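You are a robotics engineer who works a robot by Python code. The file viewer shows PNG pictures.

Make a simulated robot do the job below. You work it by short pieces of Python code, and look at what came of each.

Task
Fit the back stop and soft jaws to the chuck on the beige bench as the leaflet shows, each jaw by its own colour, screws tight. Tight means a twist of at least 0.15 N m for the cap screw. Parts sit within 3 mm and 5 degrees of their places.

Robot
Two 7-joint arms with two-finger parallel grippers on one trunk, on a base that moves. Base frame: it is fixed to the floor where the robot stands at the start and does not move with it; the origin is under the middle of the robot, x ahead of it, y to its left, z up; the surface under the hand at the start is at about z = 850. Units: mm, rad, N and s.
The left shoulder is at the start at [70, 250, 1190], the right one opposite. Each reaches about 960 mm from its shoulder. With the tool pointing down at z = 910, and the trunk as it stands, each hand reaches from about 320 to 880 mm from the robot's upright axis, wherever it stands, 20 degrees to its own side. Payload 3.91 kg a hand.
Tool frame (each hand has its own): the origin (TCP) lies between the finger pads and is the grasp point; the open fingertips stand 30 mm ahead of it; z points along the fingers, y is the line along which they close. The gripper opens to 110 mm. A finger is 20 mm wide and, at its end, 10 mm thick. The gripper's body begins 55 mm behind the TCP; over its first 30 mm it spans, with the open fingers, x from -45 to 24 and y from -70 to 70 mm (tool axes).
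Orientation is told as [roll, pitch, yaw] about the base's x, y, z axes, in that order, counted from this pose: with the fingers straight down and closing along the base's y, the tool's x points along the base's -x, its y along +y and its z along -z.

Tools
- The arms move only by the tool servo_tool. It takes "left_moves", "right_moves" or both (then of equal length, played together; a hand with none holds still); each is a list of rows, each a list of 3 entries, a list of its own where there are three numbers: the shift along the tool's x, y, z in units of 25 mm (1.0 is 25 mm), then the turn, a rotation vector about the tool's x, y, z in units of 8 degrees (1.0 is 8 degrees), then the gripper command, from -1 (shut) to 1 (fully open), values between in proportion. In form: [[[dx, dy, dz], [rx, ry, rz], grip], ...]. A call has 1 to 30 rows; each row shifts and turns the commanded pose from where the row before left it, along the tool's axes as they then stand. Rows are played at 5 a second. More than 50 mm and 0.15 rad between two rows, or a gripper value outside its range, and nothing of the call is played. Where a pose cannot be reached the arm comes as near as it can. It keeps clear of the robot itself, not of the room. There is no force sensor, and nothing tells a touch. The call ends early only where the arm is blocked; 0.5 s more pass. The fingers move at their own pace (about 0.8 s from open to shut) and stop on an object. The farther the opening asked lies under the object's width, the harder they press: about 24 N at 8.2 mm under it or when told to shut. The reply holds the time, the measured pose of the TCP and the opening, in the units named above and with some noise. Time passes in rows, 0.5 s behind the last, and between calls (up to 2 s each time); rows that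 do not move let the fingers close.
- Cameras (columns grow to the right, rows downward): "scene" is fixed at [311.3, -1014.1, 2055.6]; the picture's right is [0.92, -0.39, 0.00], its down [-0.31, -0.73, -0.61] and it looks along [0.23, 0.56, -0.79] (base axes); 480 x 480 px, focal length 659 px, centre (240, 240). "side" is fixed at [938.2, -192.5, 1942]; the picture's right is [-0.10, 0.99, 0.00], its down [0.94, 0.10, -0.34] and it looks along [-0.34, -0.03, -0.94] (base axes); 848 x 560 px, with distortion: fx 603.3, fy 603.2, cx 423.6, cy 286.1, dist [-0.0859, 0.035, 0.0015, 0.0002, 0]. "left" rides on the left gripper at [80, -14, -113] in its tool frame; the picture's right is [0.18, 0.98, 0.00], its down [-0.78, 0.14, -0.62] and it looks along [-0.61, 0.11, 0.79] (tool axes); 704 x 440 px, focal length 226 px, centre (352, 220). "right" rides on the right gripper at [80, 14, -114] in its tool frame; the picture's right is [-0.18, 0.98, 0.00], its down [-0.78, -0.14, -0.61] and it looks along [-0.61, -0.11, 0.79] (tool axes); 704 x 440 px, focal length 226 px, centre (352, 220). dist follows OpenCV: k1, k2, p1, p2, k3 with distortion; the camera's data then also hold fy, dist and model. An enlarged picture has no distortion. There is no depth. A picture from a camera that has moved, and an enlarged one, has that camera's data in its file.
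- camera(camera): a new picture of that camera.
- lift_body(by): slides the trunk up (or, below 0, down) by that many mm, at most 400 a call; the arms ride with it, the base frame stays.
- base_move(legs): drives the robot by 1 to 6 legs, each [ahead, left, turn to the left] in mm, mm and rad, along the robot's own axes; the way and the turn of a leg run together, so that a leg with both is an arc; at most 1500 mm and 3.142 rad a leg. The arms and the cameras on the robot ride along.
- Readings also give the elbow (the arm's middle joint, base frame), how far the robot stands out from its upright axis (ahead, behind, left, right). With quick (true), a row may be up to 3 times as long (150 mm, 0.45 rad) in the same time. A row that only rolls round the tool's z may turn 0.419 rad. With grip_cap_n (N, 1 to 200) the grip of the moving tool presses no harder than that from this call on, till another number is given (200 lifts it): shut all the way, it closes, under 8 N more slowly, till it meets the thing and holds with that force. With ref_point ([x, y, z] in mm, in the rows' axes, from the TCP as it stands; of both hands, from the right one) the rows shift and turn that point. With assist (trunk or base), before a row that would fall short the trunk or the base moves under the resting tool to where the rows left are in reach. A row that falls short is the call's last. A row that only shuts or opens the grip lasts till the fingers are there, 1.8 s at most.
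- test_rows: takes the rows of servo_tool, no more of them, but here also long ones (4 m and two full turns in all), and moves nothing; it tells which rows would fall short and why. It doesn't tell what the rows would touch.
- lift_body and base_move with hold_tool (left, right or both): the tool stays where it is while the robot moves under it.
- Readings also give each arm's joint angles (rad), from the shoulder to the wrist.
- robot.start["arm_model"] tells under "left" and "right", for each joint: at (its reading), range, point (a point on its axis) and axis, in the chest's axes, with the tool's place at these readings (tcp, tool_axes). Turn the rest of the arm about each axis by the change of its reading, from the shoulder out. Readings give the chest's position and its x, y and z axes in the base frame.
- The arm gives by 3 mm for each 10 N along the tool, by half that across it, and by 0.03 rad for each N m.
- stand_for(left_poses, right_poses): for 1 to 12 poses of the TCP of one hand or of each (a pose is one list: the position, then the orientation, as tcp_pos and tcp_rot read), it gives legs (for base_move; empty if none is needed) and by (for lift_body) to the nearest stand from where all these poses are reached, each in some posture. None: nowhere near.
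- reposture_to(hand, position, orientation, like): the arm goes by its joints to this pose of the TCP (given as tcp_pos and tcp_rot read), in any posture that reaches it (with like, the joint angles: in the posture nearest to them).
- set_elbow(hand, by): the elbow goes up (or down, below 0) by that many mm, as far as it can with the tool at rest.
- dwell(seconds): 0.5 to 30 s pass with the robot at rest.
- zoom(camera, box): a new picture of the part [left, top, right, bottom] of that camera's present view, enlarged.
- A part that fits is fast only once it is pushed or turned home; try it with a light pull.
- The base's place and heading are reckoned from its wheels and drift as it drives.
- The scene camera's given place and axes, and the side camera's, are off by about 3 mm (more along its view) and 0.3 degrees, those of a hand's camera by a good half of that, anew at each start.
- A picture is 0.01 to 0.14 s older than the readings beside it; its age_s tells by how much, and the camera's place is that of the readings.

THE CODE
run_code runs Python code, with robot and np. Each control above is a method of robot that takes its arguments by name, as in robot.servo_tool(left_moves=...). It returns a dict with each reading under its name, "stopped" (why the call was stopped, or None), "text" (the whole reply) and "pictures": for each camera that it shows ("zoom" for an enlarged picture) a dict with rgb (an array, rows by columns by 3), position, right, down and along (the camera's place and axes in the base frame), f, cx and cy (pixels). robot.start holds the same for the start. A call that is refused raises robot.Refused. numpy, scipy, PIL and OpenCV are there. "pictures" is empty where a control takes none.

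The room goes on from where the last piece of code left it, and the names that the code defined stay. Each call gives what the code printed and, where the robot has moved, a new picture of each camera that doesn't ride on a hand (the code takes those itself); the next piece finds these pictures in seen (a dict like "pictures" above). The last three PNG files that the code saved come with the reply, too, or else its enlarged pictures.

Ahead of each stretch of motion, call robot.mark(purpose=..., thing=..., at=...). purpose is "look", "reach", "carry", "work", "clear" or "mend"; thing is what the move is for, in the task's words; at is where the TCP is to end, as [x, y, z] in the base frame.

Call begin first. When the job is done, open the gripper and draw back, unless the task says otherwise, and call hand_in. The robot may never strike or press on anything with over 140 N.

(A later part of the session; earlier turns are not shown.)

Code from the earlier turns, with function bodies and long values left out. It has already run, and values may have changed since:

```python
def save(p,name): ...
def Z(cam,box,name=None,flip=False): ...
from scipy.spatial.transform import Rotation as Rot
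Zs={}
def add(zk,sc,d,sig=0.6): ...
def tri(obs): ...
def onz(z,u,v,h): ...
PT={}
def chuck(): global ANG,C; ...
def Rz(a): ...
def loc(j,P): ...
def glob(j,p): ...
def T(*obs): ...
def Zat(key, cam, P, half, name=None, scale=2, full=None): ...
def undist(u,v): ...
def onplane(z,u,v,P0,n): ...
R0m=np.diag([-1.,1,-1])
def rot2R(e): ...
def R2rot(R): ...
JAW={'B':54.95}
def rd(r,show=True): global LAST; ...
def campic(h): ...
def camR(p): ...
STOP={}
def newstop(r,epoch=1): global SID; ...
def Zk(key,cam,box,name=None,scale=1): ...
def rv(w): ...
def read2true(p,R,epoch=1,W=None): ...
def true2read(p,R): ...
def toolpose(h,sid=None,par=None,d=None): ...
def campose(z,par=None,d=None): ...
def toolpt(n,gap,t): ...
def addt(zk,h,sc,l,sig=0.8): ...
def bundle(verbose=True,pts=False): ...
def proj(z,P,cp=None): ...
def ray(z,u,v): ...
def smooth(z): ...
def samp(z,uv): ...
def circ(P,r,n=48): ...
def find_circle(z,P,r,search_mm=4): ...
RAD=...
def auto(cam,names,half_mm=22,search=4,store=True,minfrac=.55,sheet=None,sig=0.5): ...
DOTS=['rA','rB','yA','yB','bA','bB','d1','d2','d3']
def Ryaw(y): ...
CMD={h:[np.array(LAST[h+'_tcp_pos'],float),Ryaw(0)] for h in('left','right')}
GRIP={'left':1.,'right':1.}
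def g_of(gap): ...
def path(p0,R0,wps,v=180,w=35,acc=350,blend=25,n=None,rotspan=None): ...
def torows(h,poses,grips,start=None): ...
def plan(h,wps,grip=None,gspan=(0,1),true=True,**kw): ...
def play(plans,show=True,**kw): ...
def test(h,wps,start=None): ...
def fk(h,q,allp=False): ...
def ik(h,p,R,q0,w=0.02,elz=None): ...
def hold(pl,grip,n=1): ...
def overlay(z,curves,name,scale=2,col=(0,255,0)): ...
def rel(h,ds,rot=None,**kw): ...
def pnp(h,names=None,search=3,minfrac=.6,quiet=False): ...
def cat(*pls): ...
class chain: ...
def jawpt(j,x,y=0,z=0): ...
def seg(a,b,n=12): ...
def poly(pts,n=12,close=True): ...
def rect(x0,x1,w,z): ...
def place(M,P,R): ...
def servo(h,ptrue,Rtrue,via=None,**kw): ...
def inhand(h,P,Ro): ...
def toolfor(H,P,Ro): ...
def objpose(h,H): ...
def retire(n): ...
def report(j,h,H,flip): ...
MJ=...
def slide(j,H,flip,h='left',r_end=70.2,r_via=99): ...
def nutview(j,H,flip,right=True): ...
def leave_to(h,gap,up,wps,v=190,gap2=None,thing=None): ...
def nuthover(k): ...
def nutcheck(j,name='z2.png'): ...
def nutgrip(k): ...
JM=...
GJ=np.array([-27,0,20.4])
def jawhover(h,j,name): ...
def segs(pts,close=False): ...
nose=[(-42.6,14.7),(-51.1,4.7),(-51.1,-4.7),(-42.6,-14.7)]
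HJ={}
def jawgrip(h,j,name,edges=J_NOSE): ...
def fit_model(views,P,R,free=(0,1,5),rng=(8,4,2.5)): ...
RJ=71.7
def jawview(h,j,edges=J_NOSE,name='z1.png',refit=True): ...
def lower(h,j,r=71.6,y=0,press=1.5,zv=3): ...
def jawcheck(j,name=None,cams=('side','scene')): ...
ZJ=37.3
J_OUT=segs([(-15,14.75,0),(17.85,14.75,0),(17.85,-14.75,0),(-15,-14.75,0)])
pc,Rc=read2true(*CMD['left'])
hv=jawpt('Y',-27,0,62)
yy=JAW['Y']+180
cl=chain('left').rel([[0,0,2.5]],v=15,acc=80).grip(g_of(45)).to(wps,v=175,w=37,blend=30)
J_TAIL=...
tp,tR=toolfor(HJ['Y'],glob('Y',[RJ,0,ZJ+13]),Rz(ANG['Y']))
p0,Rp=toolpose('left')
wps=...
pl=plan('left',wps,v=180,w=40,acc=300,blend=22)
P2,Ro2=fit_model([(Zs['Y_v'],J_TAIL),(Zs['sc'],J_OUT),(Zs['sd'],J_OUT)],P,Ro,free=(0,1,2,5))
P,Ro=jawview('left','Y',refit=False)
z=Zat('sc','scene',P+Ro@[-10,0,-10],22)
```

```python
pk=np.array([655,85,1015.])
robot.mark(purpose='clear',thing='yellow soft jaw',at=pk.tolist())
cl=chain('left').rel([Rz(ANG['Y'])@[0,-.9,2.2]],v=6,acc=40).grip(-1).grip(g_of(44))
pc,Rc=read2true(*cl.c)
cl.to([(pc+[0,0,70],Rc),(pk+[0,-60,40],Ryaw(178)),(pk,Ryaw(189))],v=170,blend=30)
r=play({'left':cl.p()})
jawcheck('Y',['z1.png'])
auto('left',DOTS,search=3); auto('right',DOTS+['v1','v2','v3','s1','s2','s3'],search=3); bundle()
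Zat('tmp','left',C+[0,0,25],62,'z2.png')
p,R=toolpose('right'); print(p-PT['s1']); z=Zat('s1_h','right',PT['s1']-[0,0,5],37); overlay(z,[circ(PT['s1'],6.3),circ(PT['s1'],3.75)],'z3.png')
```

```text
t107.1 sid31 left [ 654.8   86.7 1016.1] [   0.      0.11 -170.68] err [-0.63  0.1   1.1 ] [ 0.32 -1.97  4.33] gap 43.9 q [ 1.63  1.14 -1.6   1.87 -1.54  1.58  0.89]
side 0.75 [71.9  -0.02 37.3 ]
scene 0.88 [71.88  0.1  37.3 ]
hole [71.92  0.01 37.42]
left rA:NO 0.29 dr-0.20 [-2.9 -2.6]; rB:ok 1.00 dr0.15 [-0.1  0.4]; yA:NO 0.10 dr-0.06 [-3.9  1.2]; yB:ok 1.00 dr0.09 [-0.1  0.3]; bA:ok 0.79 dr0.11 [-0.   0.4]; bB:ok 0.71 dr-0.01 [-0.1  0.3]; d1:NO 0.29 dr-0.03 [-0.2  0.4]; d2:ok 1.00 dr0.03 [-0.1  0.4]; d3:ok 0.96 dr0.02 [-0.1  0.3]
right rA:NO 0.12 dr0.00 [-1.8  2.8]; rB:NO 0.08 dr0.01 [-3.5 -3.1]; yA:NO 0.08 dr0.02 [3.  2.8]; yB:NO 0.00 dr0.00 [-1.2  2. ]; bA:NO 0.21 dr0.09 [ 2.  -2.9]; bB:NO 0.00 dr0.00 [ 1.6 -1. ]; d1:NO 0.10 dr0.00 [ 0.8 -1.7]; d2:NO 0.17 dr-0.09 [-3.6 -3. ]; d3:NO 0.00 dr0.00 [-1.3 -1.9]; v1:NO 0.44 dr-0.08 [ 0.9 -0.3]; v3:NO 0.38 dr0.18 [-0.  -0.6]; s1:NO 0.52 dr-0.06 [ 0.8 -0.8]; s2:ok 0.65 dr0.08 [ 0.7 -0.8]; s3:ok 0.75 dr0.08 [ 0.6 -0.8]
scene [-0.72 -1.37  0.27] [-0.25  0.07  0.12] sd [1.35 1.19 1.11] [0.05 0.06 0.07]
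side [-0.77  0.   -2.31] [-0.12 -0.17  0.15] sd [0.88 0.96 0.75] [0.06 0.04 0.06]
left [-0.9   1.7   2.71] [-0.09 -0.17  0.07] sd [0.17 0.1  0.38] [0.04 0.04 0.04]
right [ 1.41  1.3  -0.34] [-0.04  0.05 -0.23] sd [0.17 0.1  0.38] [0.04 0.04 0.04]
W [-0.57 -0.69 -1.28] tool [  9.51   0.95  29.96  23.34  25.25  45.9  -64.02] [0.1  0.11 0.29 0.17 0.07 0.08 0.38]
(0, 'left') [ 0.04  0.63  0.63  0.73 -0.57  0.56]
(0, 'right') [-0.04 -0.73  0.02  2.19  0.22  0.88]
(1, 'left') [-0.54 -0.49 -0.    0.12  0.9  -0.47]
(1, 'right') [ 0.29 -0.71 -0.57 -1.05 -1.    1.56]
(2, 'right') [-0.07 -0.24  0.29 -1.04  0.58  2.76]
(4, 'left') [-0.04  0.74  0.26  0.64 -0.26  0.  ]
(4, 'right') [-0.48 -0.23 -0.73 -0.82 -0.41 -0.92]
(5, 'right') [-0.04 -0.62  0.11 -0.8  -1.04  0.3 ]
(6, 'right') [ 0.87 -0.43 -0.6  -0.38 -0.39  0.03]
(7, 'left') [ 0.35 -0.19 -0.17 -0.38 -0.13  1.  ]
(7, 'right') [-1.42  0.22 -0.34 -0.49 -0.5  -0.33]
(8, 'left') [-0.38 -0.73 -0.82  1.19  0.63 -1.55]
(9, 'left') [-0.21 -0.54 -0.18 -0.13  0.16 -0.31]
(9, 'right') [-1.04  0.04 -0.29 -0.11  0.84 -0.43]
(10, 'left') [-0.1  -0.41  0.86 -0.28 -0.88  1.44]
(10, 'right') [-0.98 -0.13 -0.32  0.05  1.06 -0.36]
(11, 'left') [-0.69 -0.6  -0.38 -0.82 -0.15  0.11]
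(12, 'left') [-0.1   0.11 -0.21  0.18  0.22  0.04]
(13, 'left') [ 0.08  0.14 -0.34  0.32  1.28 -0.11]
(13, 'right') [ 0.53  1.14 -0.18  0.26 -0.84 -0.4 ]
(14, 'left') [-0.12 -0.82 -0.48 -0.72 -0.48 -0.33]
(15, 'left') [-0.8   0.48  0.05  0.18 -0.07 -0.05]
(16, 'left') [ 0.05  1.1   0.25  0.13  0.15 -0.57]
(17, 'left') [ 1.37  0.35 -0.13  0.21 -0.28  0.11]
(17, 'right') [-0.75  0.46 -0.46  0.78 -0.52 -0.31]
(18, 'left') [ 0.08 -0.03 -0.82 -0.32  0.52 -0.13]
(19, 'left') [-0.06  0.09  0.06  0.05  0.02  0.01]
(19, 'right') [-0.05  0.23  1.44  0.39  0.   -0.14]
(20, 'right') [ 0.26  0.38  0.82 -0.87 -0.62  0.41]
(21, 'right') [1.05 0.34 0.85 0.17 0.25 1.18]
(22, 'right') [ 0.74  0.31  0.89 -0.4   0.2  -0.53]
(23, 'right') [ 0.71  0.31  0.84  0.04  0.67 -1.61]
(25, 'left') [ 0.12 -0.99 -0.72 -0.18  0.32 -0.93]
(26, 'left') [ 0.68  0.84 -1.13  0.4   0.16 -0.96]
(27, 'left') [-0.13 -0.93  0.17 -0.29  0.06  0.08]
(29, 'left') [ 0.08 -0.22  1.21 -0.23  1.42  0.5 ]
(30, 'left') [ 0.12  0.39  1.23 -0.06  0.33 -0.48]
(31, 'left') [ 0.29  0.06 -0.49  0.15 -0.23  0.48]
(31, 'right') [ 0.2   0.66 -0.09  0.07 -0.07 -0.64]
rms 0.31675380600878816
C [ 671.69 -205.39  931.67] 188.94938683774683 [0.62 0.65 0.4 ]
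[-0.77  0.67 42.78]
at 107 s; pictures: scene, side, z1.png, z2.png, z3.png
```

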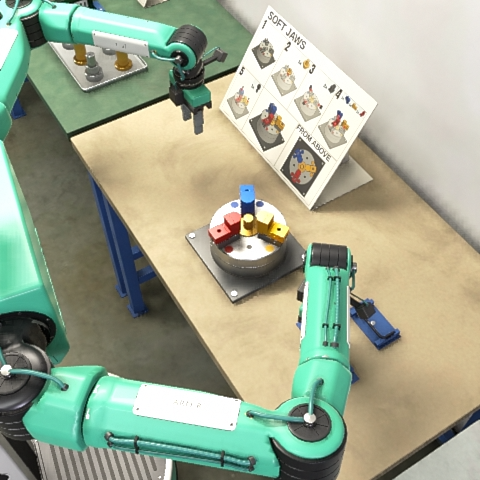

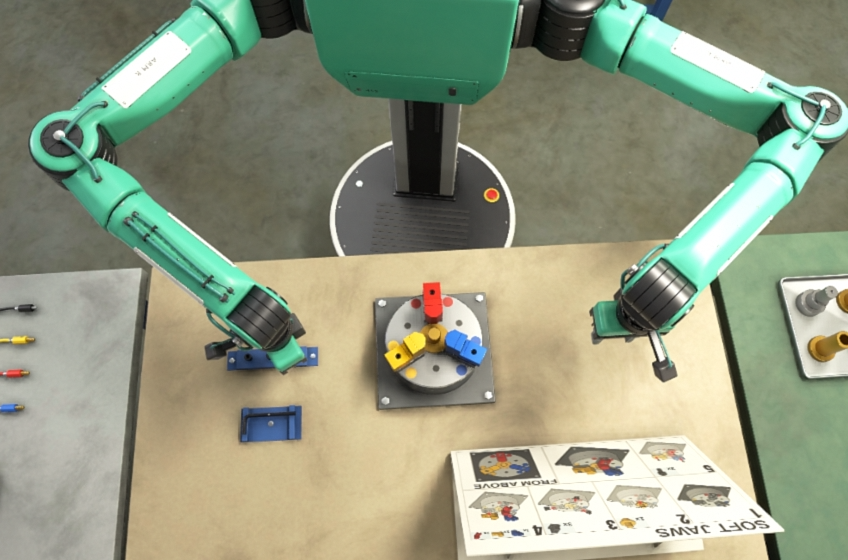

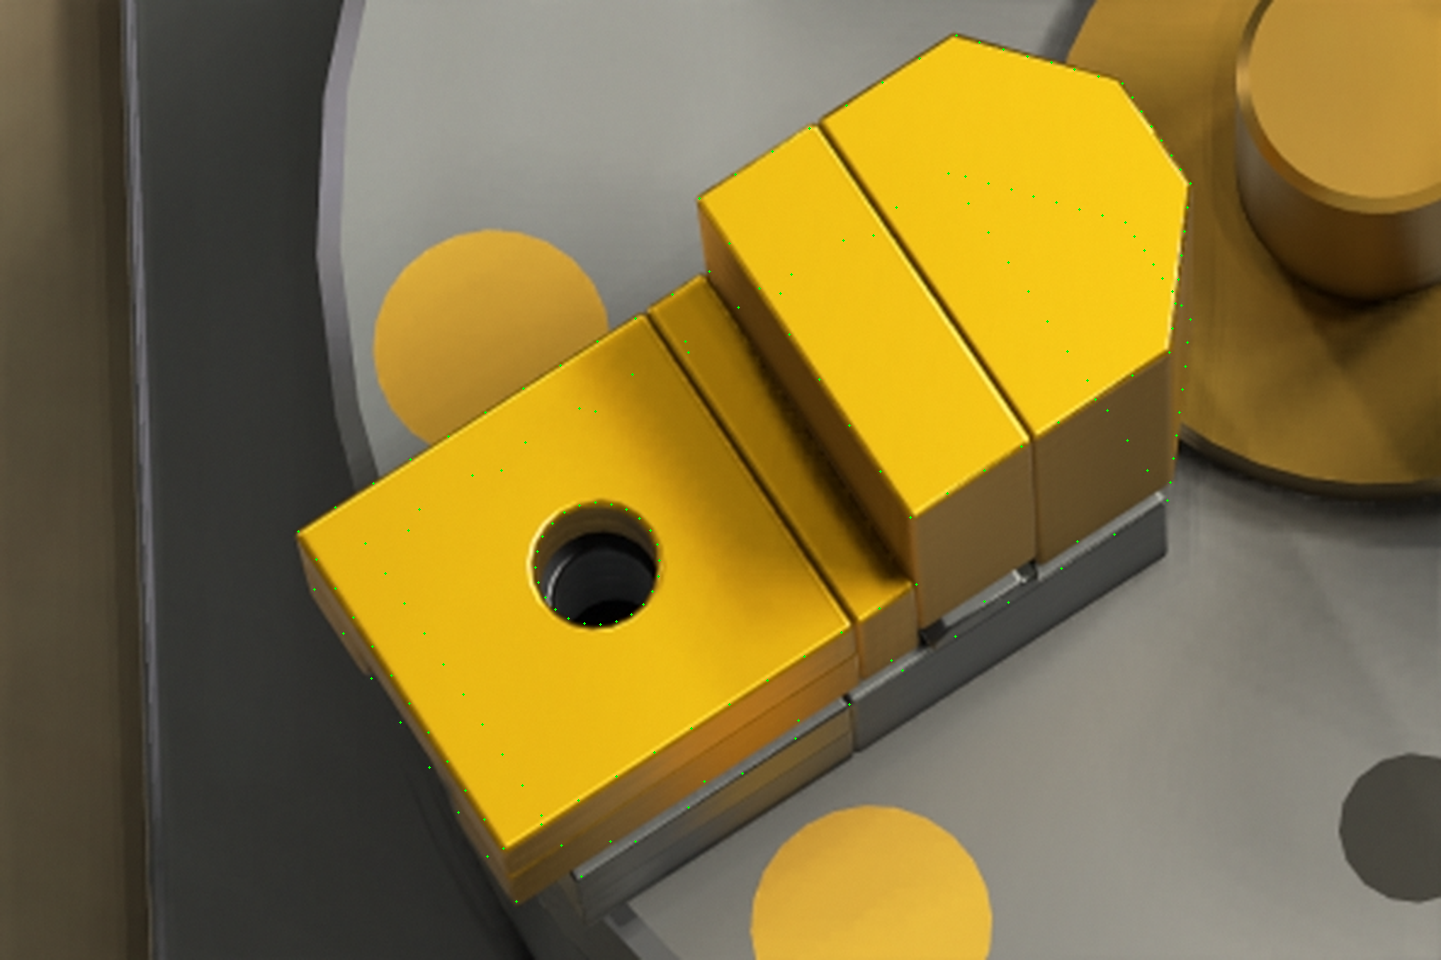

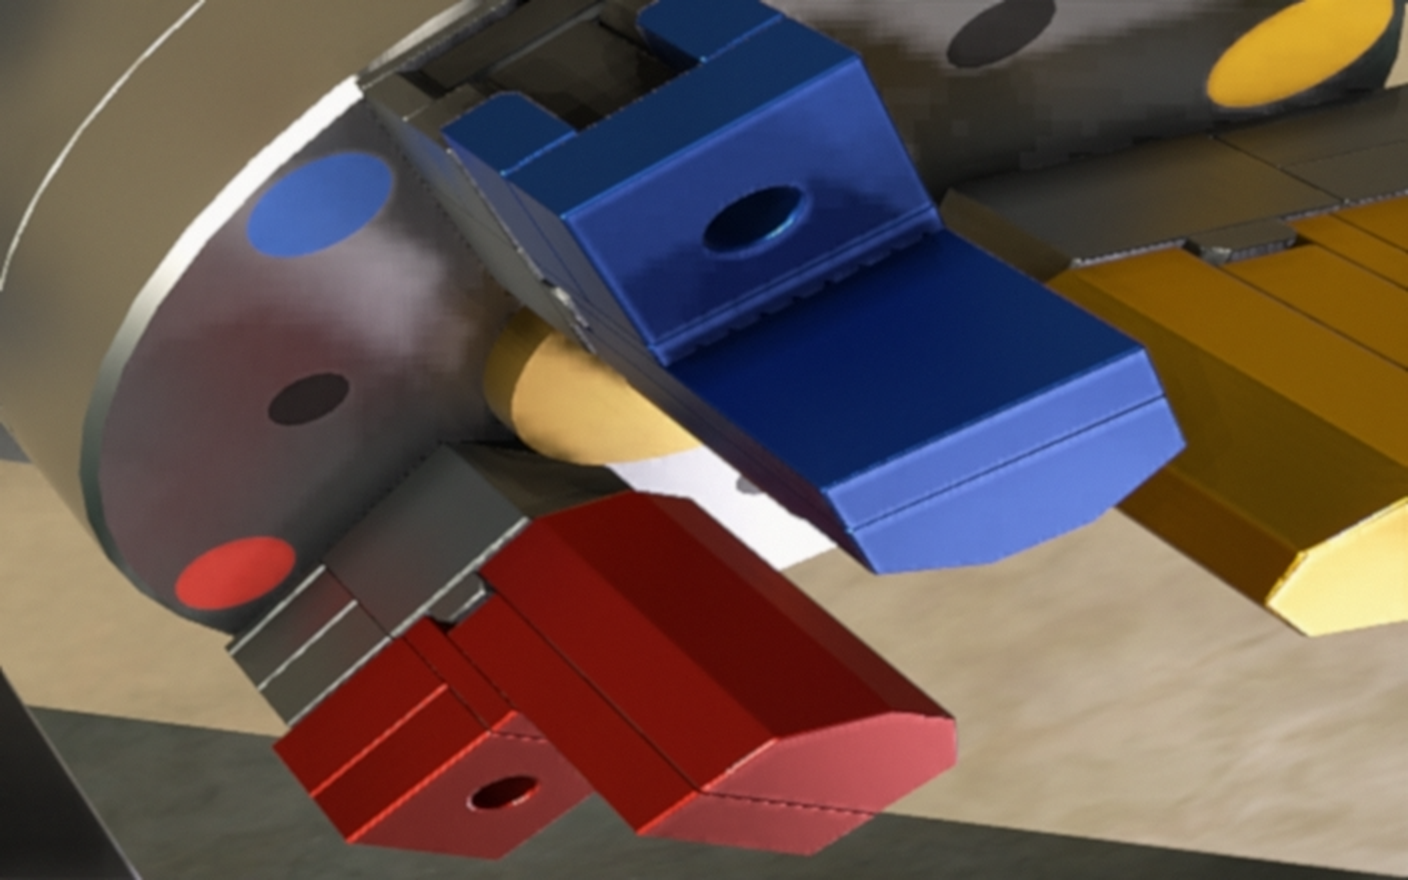

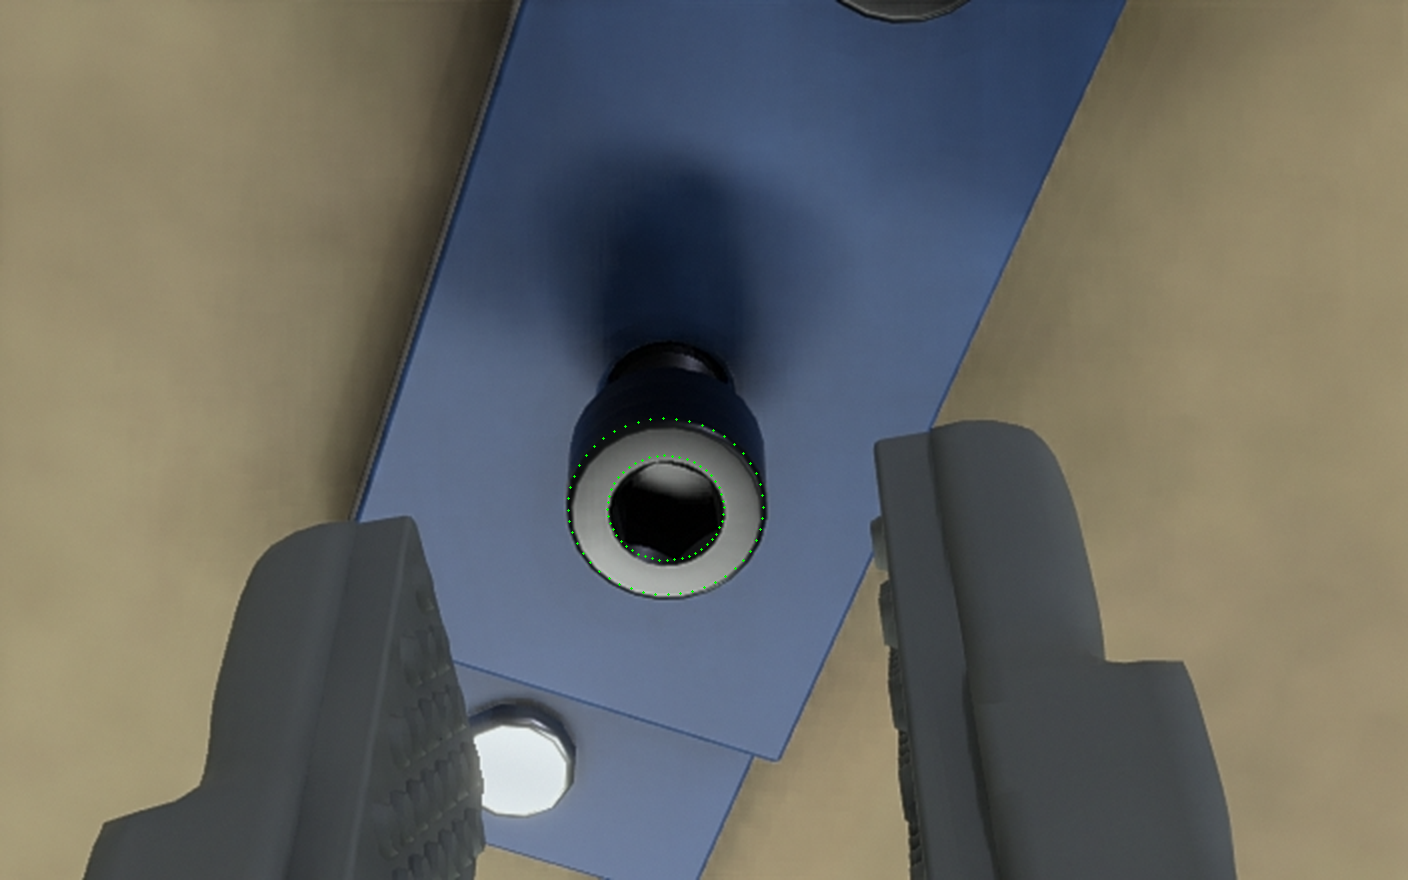

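```python
def head(h,P,half=37,search=2.5,name=None,key='hd'):
    z=Zat(key,h,P,half); c,fr,dr,o=find_circle(z,P,3.78,search); Q=onz(z,*c,P[2])
    if name: overlay(z,[circ(Q,6.3),circ(Q,3.78)],name)
    print('head fit',round(fr,2),round(dr,2)); return Q
DZ=23.5
Q=head('right',PT['s1']); print(Q-PT['s1'])
robot.mark(purpose='reach',thing='cap screw',at=(Q+[0,0,DZ]).tolist())
r=play({'right':hold(servo('right',Q+[0,0,DZ],Ryaw(129),v=40,acc=100),-1)})
RAD.pop('s1')
p,R=pnp('right',['v1','v2','v3','s2','s3']); Q=head('right',Q,name='z1.png'); HS=R.T@(Q-p); print('in hand',HS)
```

```text
head fit 0.9 -0.07
[-0.2   0.32  0.  ]
t108.8 sid32 right [ 712.5 -460.6  899.6] [ -0.17   0.06 129.03] err [-0.9  -0.05  0.66] [-1.78 -4.14 -1.06] gap 11.6 q [ 1.57  0.64 -1.83  1.67  1.54 -1.31 -1.21]
pnp right ['s3'] rms 0.00 true [ 711.66 -462.02  899.61] [ -0.17   0.06 128.96] true-cmd [-0.95 -0.01  0.66] [-1.78 -4.13 -1.07]
head fit 0.94 -0.06
in hand [-0.52 -0.1  23.57]
at 109 s; pictures: scene, side, z1.png
```

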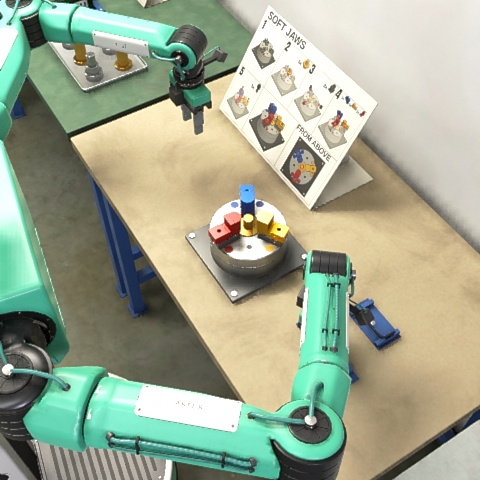

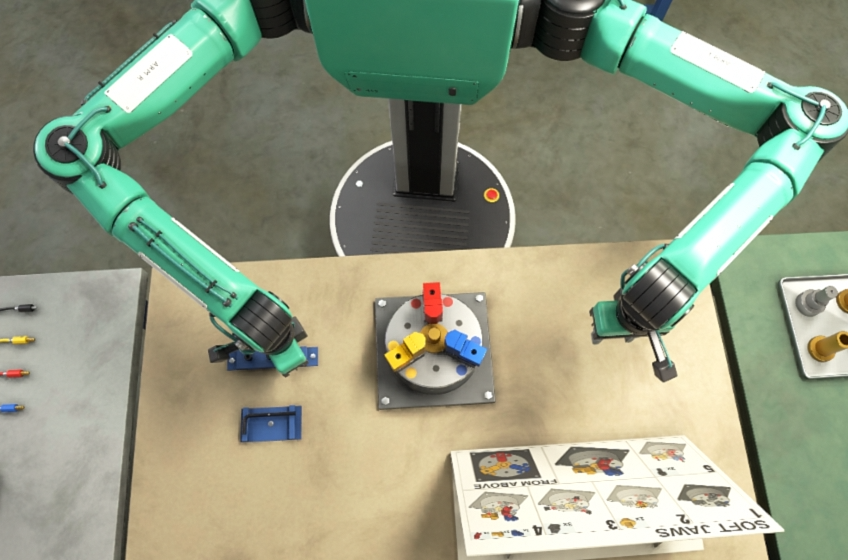

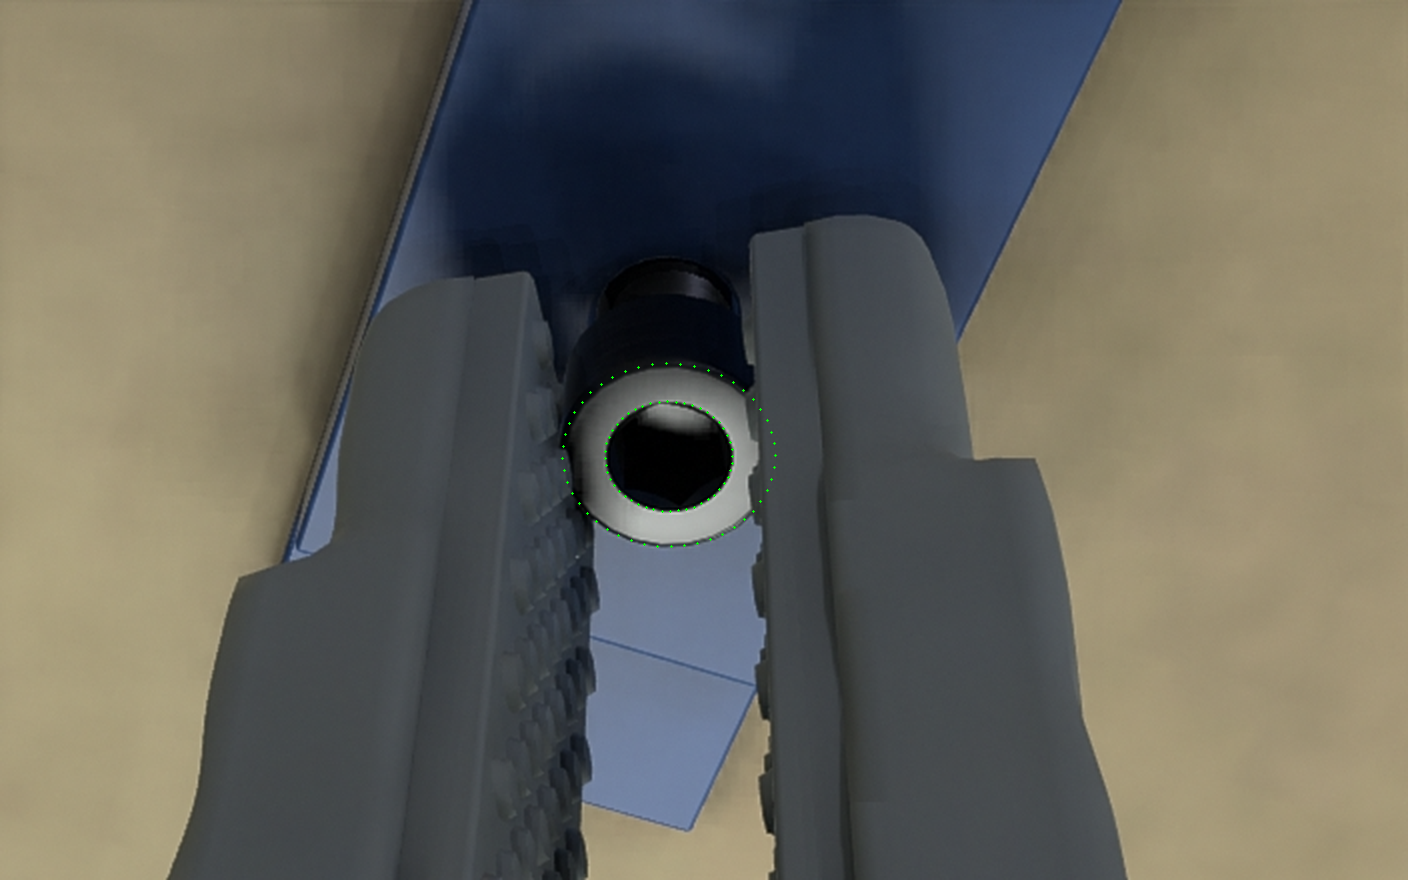

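```python
ZJ=37.4
HOLE={'R':(72.05,-.15),'B':(72.0,.5),'Y':(71.8,-.2)}
def screw_to(j,yaw,ztop):
    R=Ryaw(yaw); return glob(j,[*HOLE[j],ZJ+ztop])-R@HS,R
tp,tR=screw_to('R',ANG['R'],8+17+3.5); p0,Rp=toolpose('right')
wps=[(p0+[0,0,45],Rp),(np.r_[p0[:2]+[-25,45],1030],Ryaw(145)),(tp+[-3,-12,35],Ryaw(186)),(tp+[0,0,14],tR),(tp,tR)]
test('right',wps)
robot.mark(purpose='carry',thing='cap screw',at=(tp-[0,0,14]).tolist())
r=play({'right':plan('right',wps,v=160,acc=220,blend=18)})
def screwmodel(Pt,R=np.eye(3),L=16):
    return place([circ([0,0,0],6.3),circ([0,0,0],3.78),circ([0,0,-8],6.5),circ([0,0,-8-L],4)],Pt,R)
def screwview(j,left=True,L=16):
    p,R=pnp('right',minfrac=.5); Pt=p+R@HS; print('head top in jaw frame',loc(j,Pt)-[0,0,ZJ],'axis',Rz(ANG[j]).T@(-R[:,2]))
    M=screwmodel(Pt,R@R0m,L)+[circ(glob(j,[*HOLE[j],ZJ]),4.8)]
    z=Zat('sv','right',Pt-[0,0,12],40); overlay(z,M,'z1.png')
    if left:
        pnp('left',quiet=True); z=Zat('sl','left',Pt-[0,0,14],24); overlay(z,M,'z2.png')
    return Pt
Pt=screwview('R')
```

```text
every row is in reach
t112.4 sid33 right [ 600.1 -213.8 1022.2] [   0.17   -0.06 -171.09] err [-1.4   1.35  1.05] [-3.12  0.52 -1.88] gap 11.6 q [ 1.71  0.17 -1.67  1.74  1.69 -1.48 -1.74]
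pnp right ['rA', 'rB', 'yA', 'bA', 'd1', 'd2'] rms 0.23 true [ 600.29 -216.13 1021.29] [   0.21   -0.02 -171.07] true-cmd [-0.74  0.34  0.14] [-3.68 -0.29 -0.33]
head top in jaw frame [72.73 -0.51 28.64] axis [-0. -0.  1.]
at 112 s; pictures: scene, side, z1.png, z2.png
```

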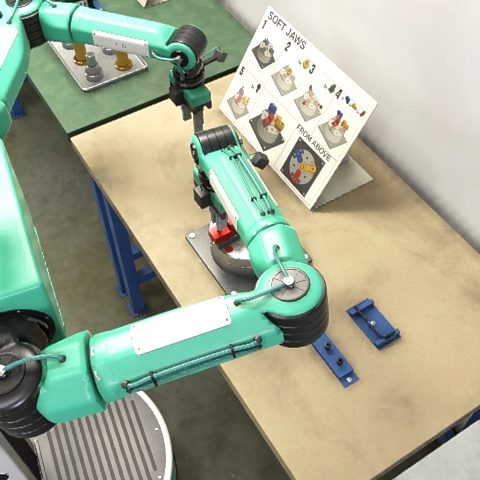

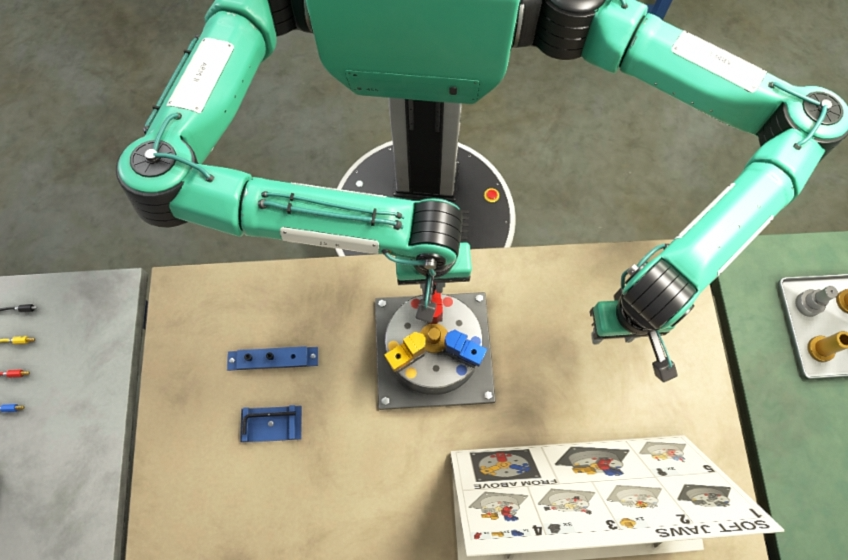

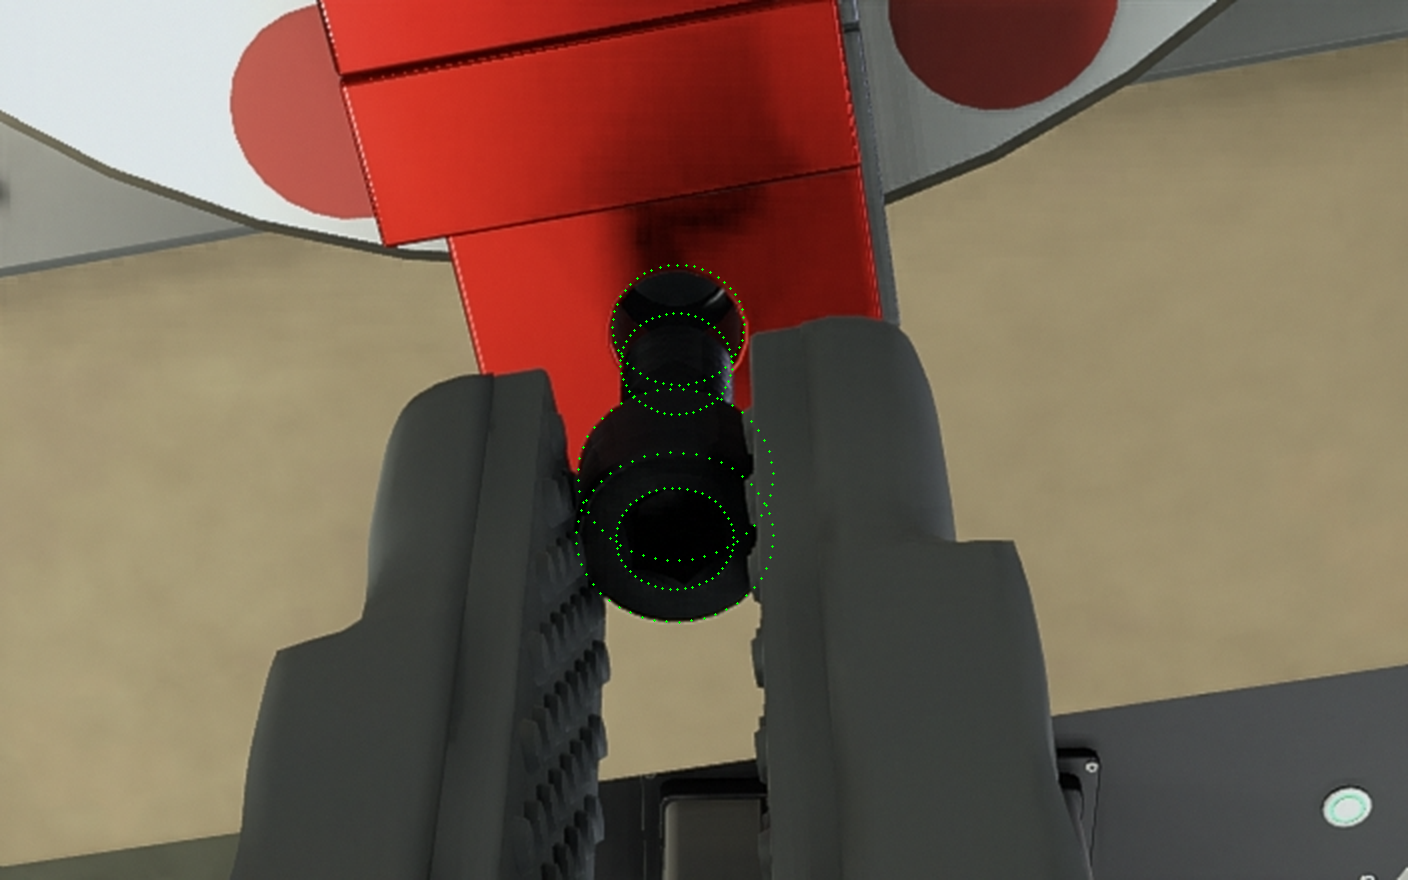

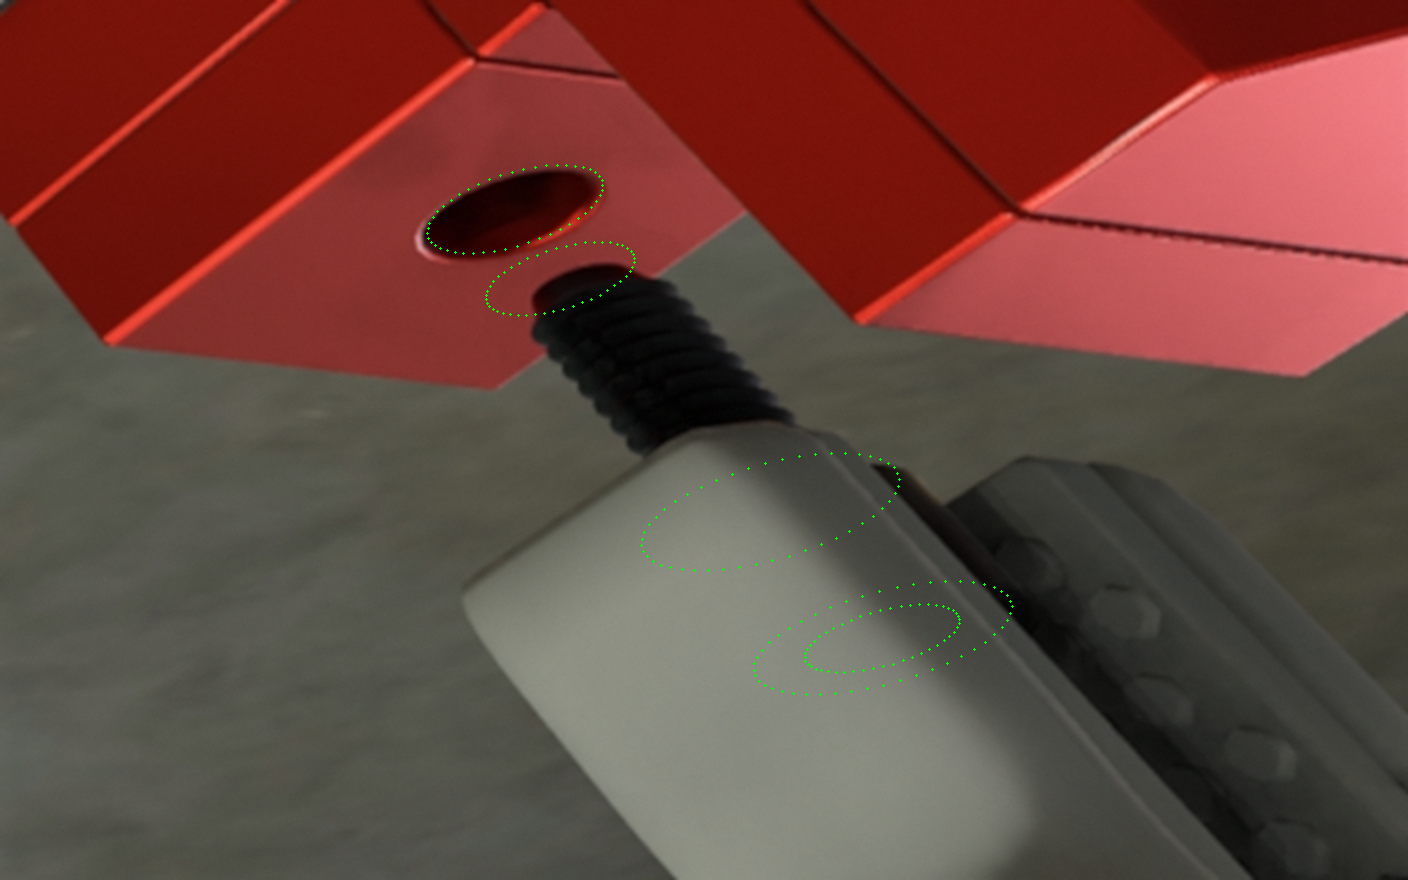

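```python
t1,tR=screw_to('R',ANG['R'],25); t2,_=screw_to('R',ANG['R'],10.3)
r=play({'right':servo('right',t2,tR,via=[t1],v=14,w=8,acc=50,blend=1)})
Pt=screwview('R',L=14.5)
```

```text
t114.2 sid34 right [ 601.8 -216.1 1003.6] [  -0.29    0.17 -171.03] err [-0.44 -0.62  0.79] [ 1.73 -2.47 -1.21] gap 11.6 q [ 1.68  0.17 -1.69  1.74  1.66 -1.45 -1.74]
pnp right ['rA', 'yA', 'd1', 'd2'] rms 0.32 true [ 600.93 -217.07 1004.22] [  -0.24    0.16 -171.11] true-cmd [-0.83 -0.27  1.41] [ 0.86 -2.38 -1.4 ]
head top in jaw frame [72.17  0.34 11.57] axis [0. 0. 1.]
at 114 s; pictures: scene, side, z1.png, z2.png
```

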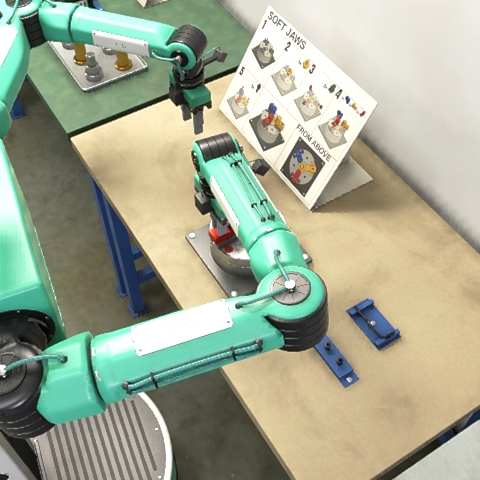

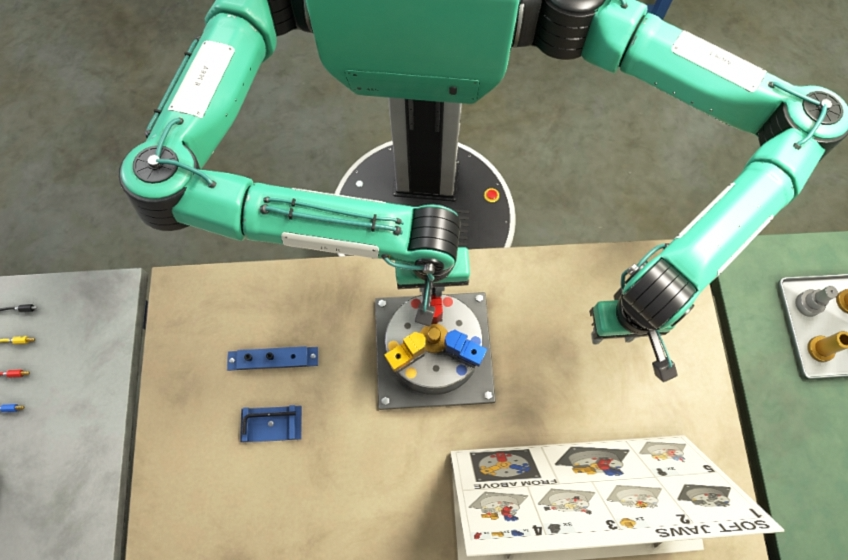

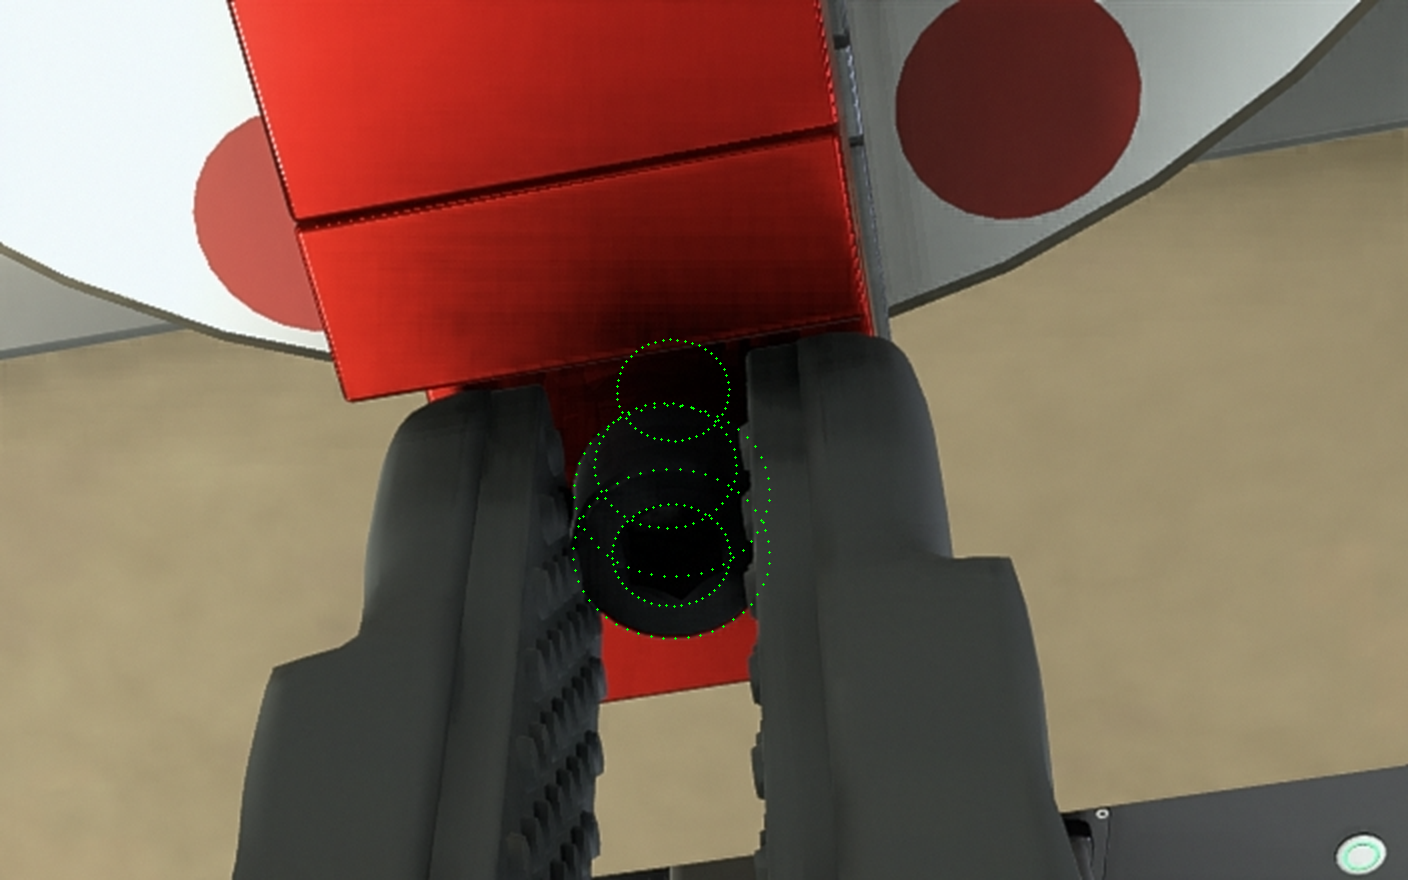

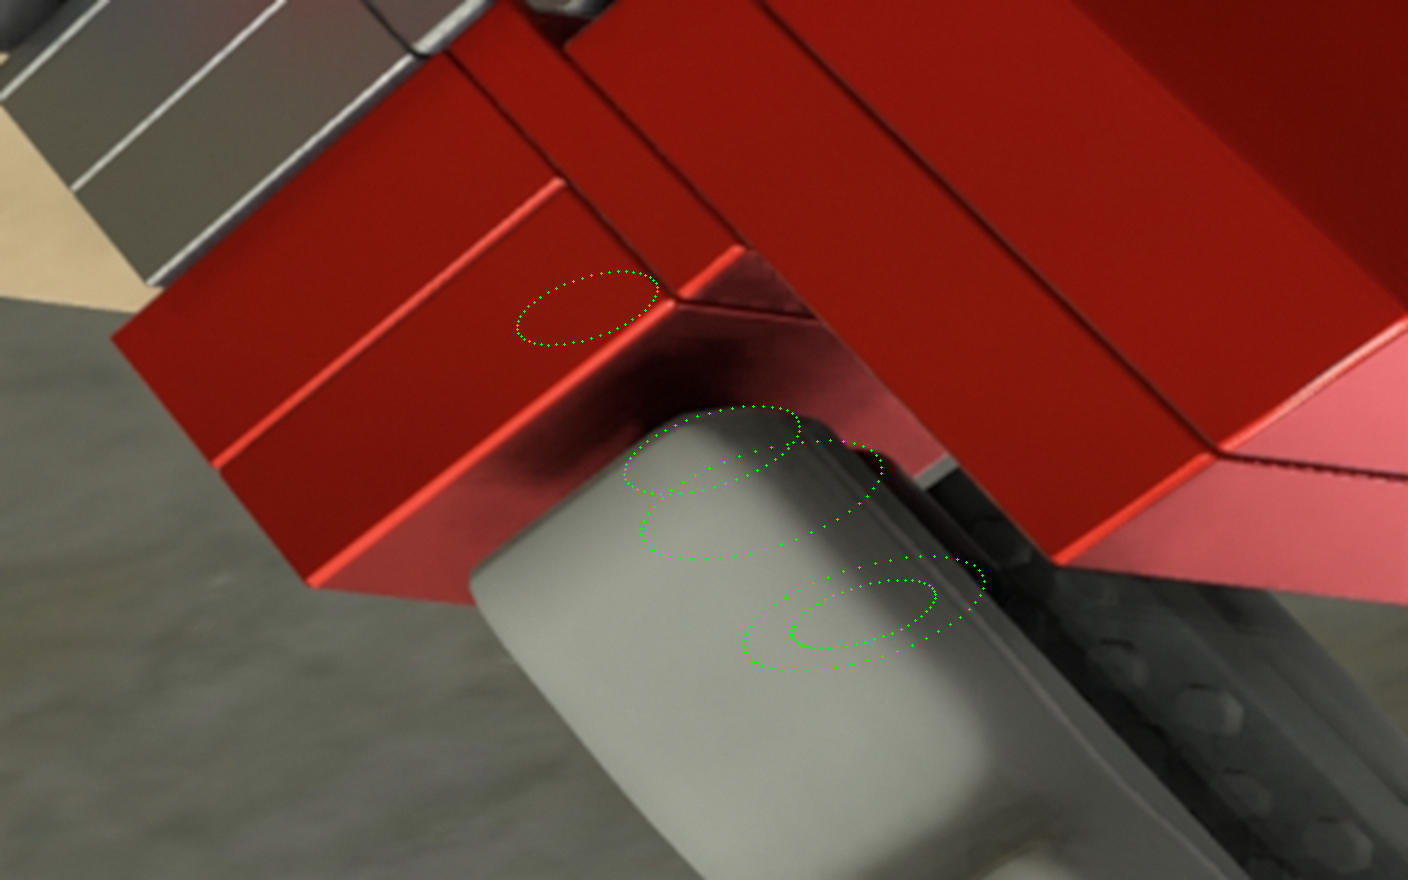

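```python
def ease(total,vmax,ramp=2):
    n=int(np.ceil(abs(total)/vmax))+ramp
    w=np.minimum(1,np.minimum(np.arange(1,n+1),np.arange(n,0,-1))/(ramp+1)); w=w/w.sum()*total
    return w
def send(h,rows,ref=None,show=True,**kw):
    if ref is not None: kw['ref_point']=[float(x) for x in ref]
    r=robot.servo_tool(**{h+'_moves':rows},**kw)
    p,R=CMD[h]; ref=np.zeros(3) if ref is None else np.asarray(ref,float); c=p+R@ref
    for d,w,g in rows: c=c+R@np.array(d)*25; R=R@rv(np.array(w)*np.radians(8))
    CMD[h]=[c-R@ref,R]; GRIP[h]=rows[-1][2]
    if r['stopped']: print('STOPPED',r['text'])
    rd(r,False); newstop(r); s=STOP[SID][h]
    if show: print(f"t{r['time']} sid{SID}",h,s['p'],np.degrees(r[h+'_tcp_rot']),'err',s['p']-CMD[h][0],Rot.from_matrix(s['R']@CMD[h][1].T).as_rotvec()*1000,'gap',s['gap'],'q',np.array(r[h+'_joint angles']))
    return r
def rollrows(deg,g,vmax=18): return [[[0,0,0],[0,0,float(a/8)],g] for a in ease(deg,vmax)]
robot.mark(purpose='work',thing='cap screw',at=toolpose('right')[0].tolist())
rows=[[[0,0,.7/25],[0,0,3/8],-1]]+rollrows(255,-1)
r=send('right',rows,ref=[HS[0],HS[1],0])
Pt=screwview('R',L=14.5)
```

```text
t118.2 sid35 right [ 600. -215. 1003.] [  0.     0.17 -68.98] err [-1.61 -0.06  0.89] [-0.88  0.79 -0.45] gap 11.6 q [ 1.89  0.12 -1.91  1.74  1.85 -1.23  2.72]
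pnp right ['rB', 'yA', 'yB', 'bA', 'd2'] rms 0.25 true [ 600.51 -216.56 1003.2 ] [  0.06   0.08 -69.05] true-cmd [-0.62 -0.3   1.09] [-1.97 -0.81 -0.28]
head top in jaw frame [72.01  0.46 10.55] axis [0. 0. 1.]
at 118 s; pictures: scene, side, z1.png, z2.png
```

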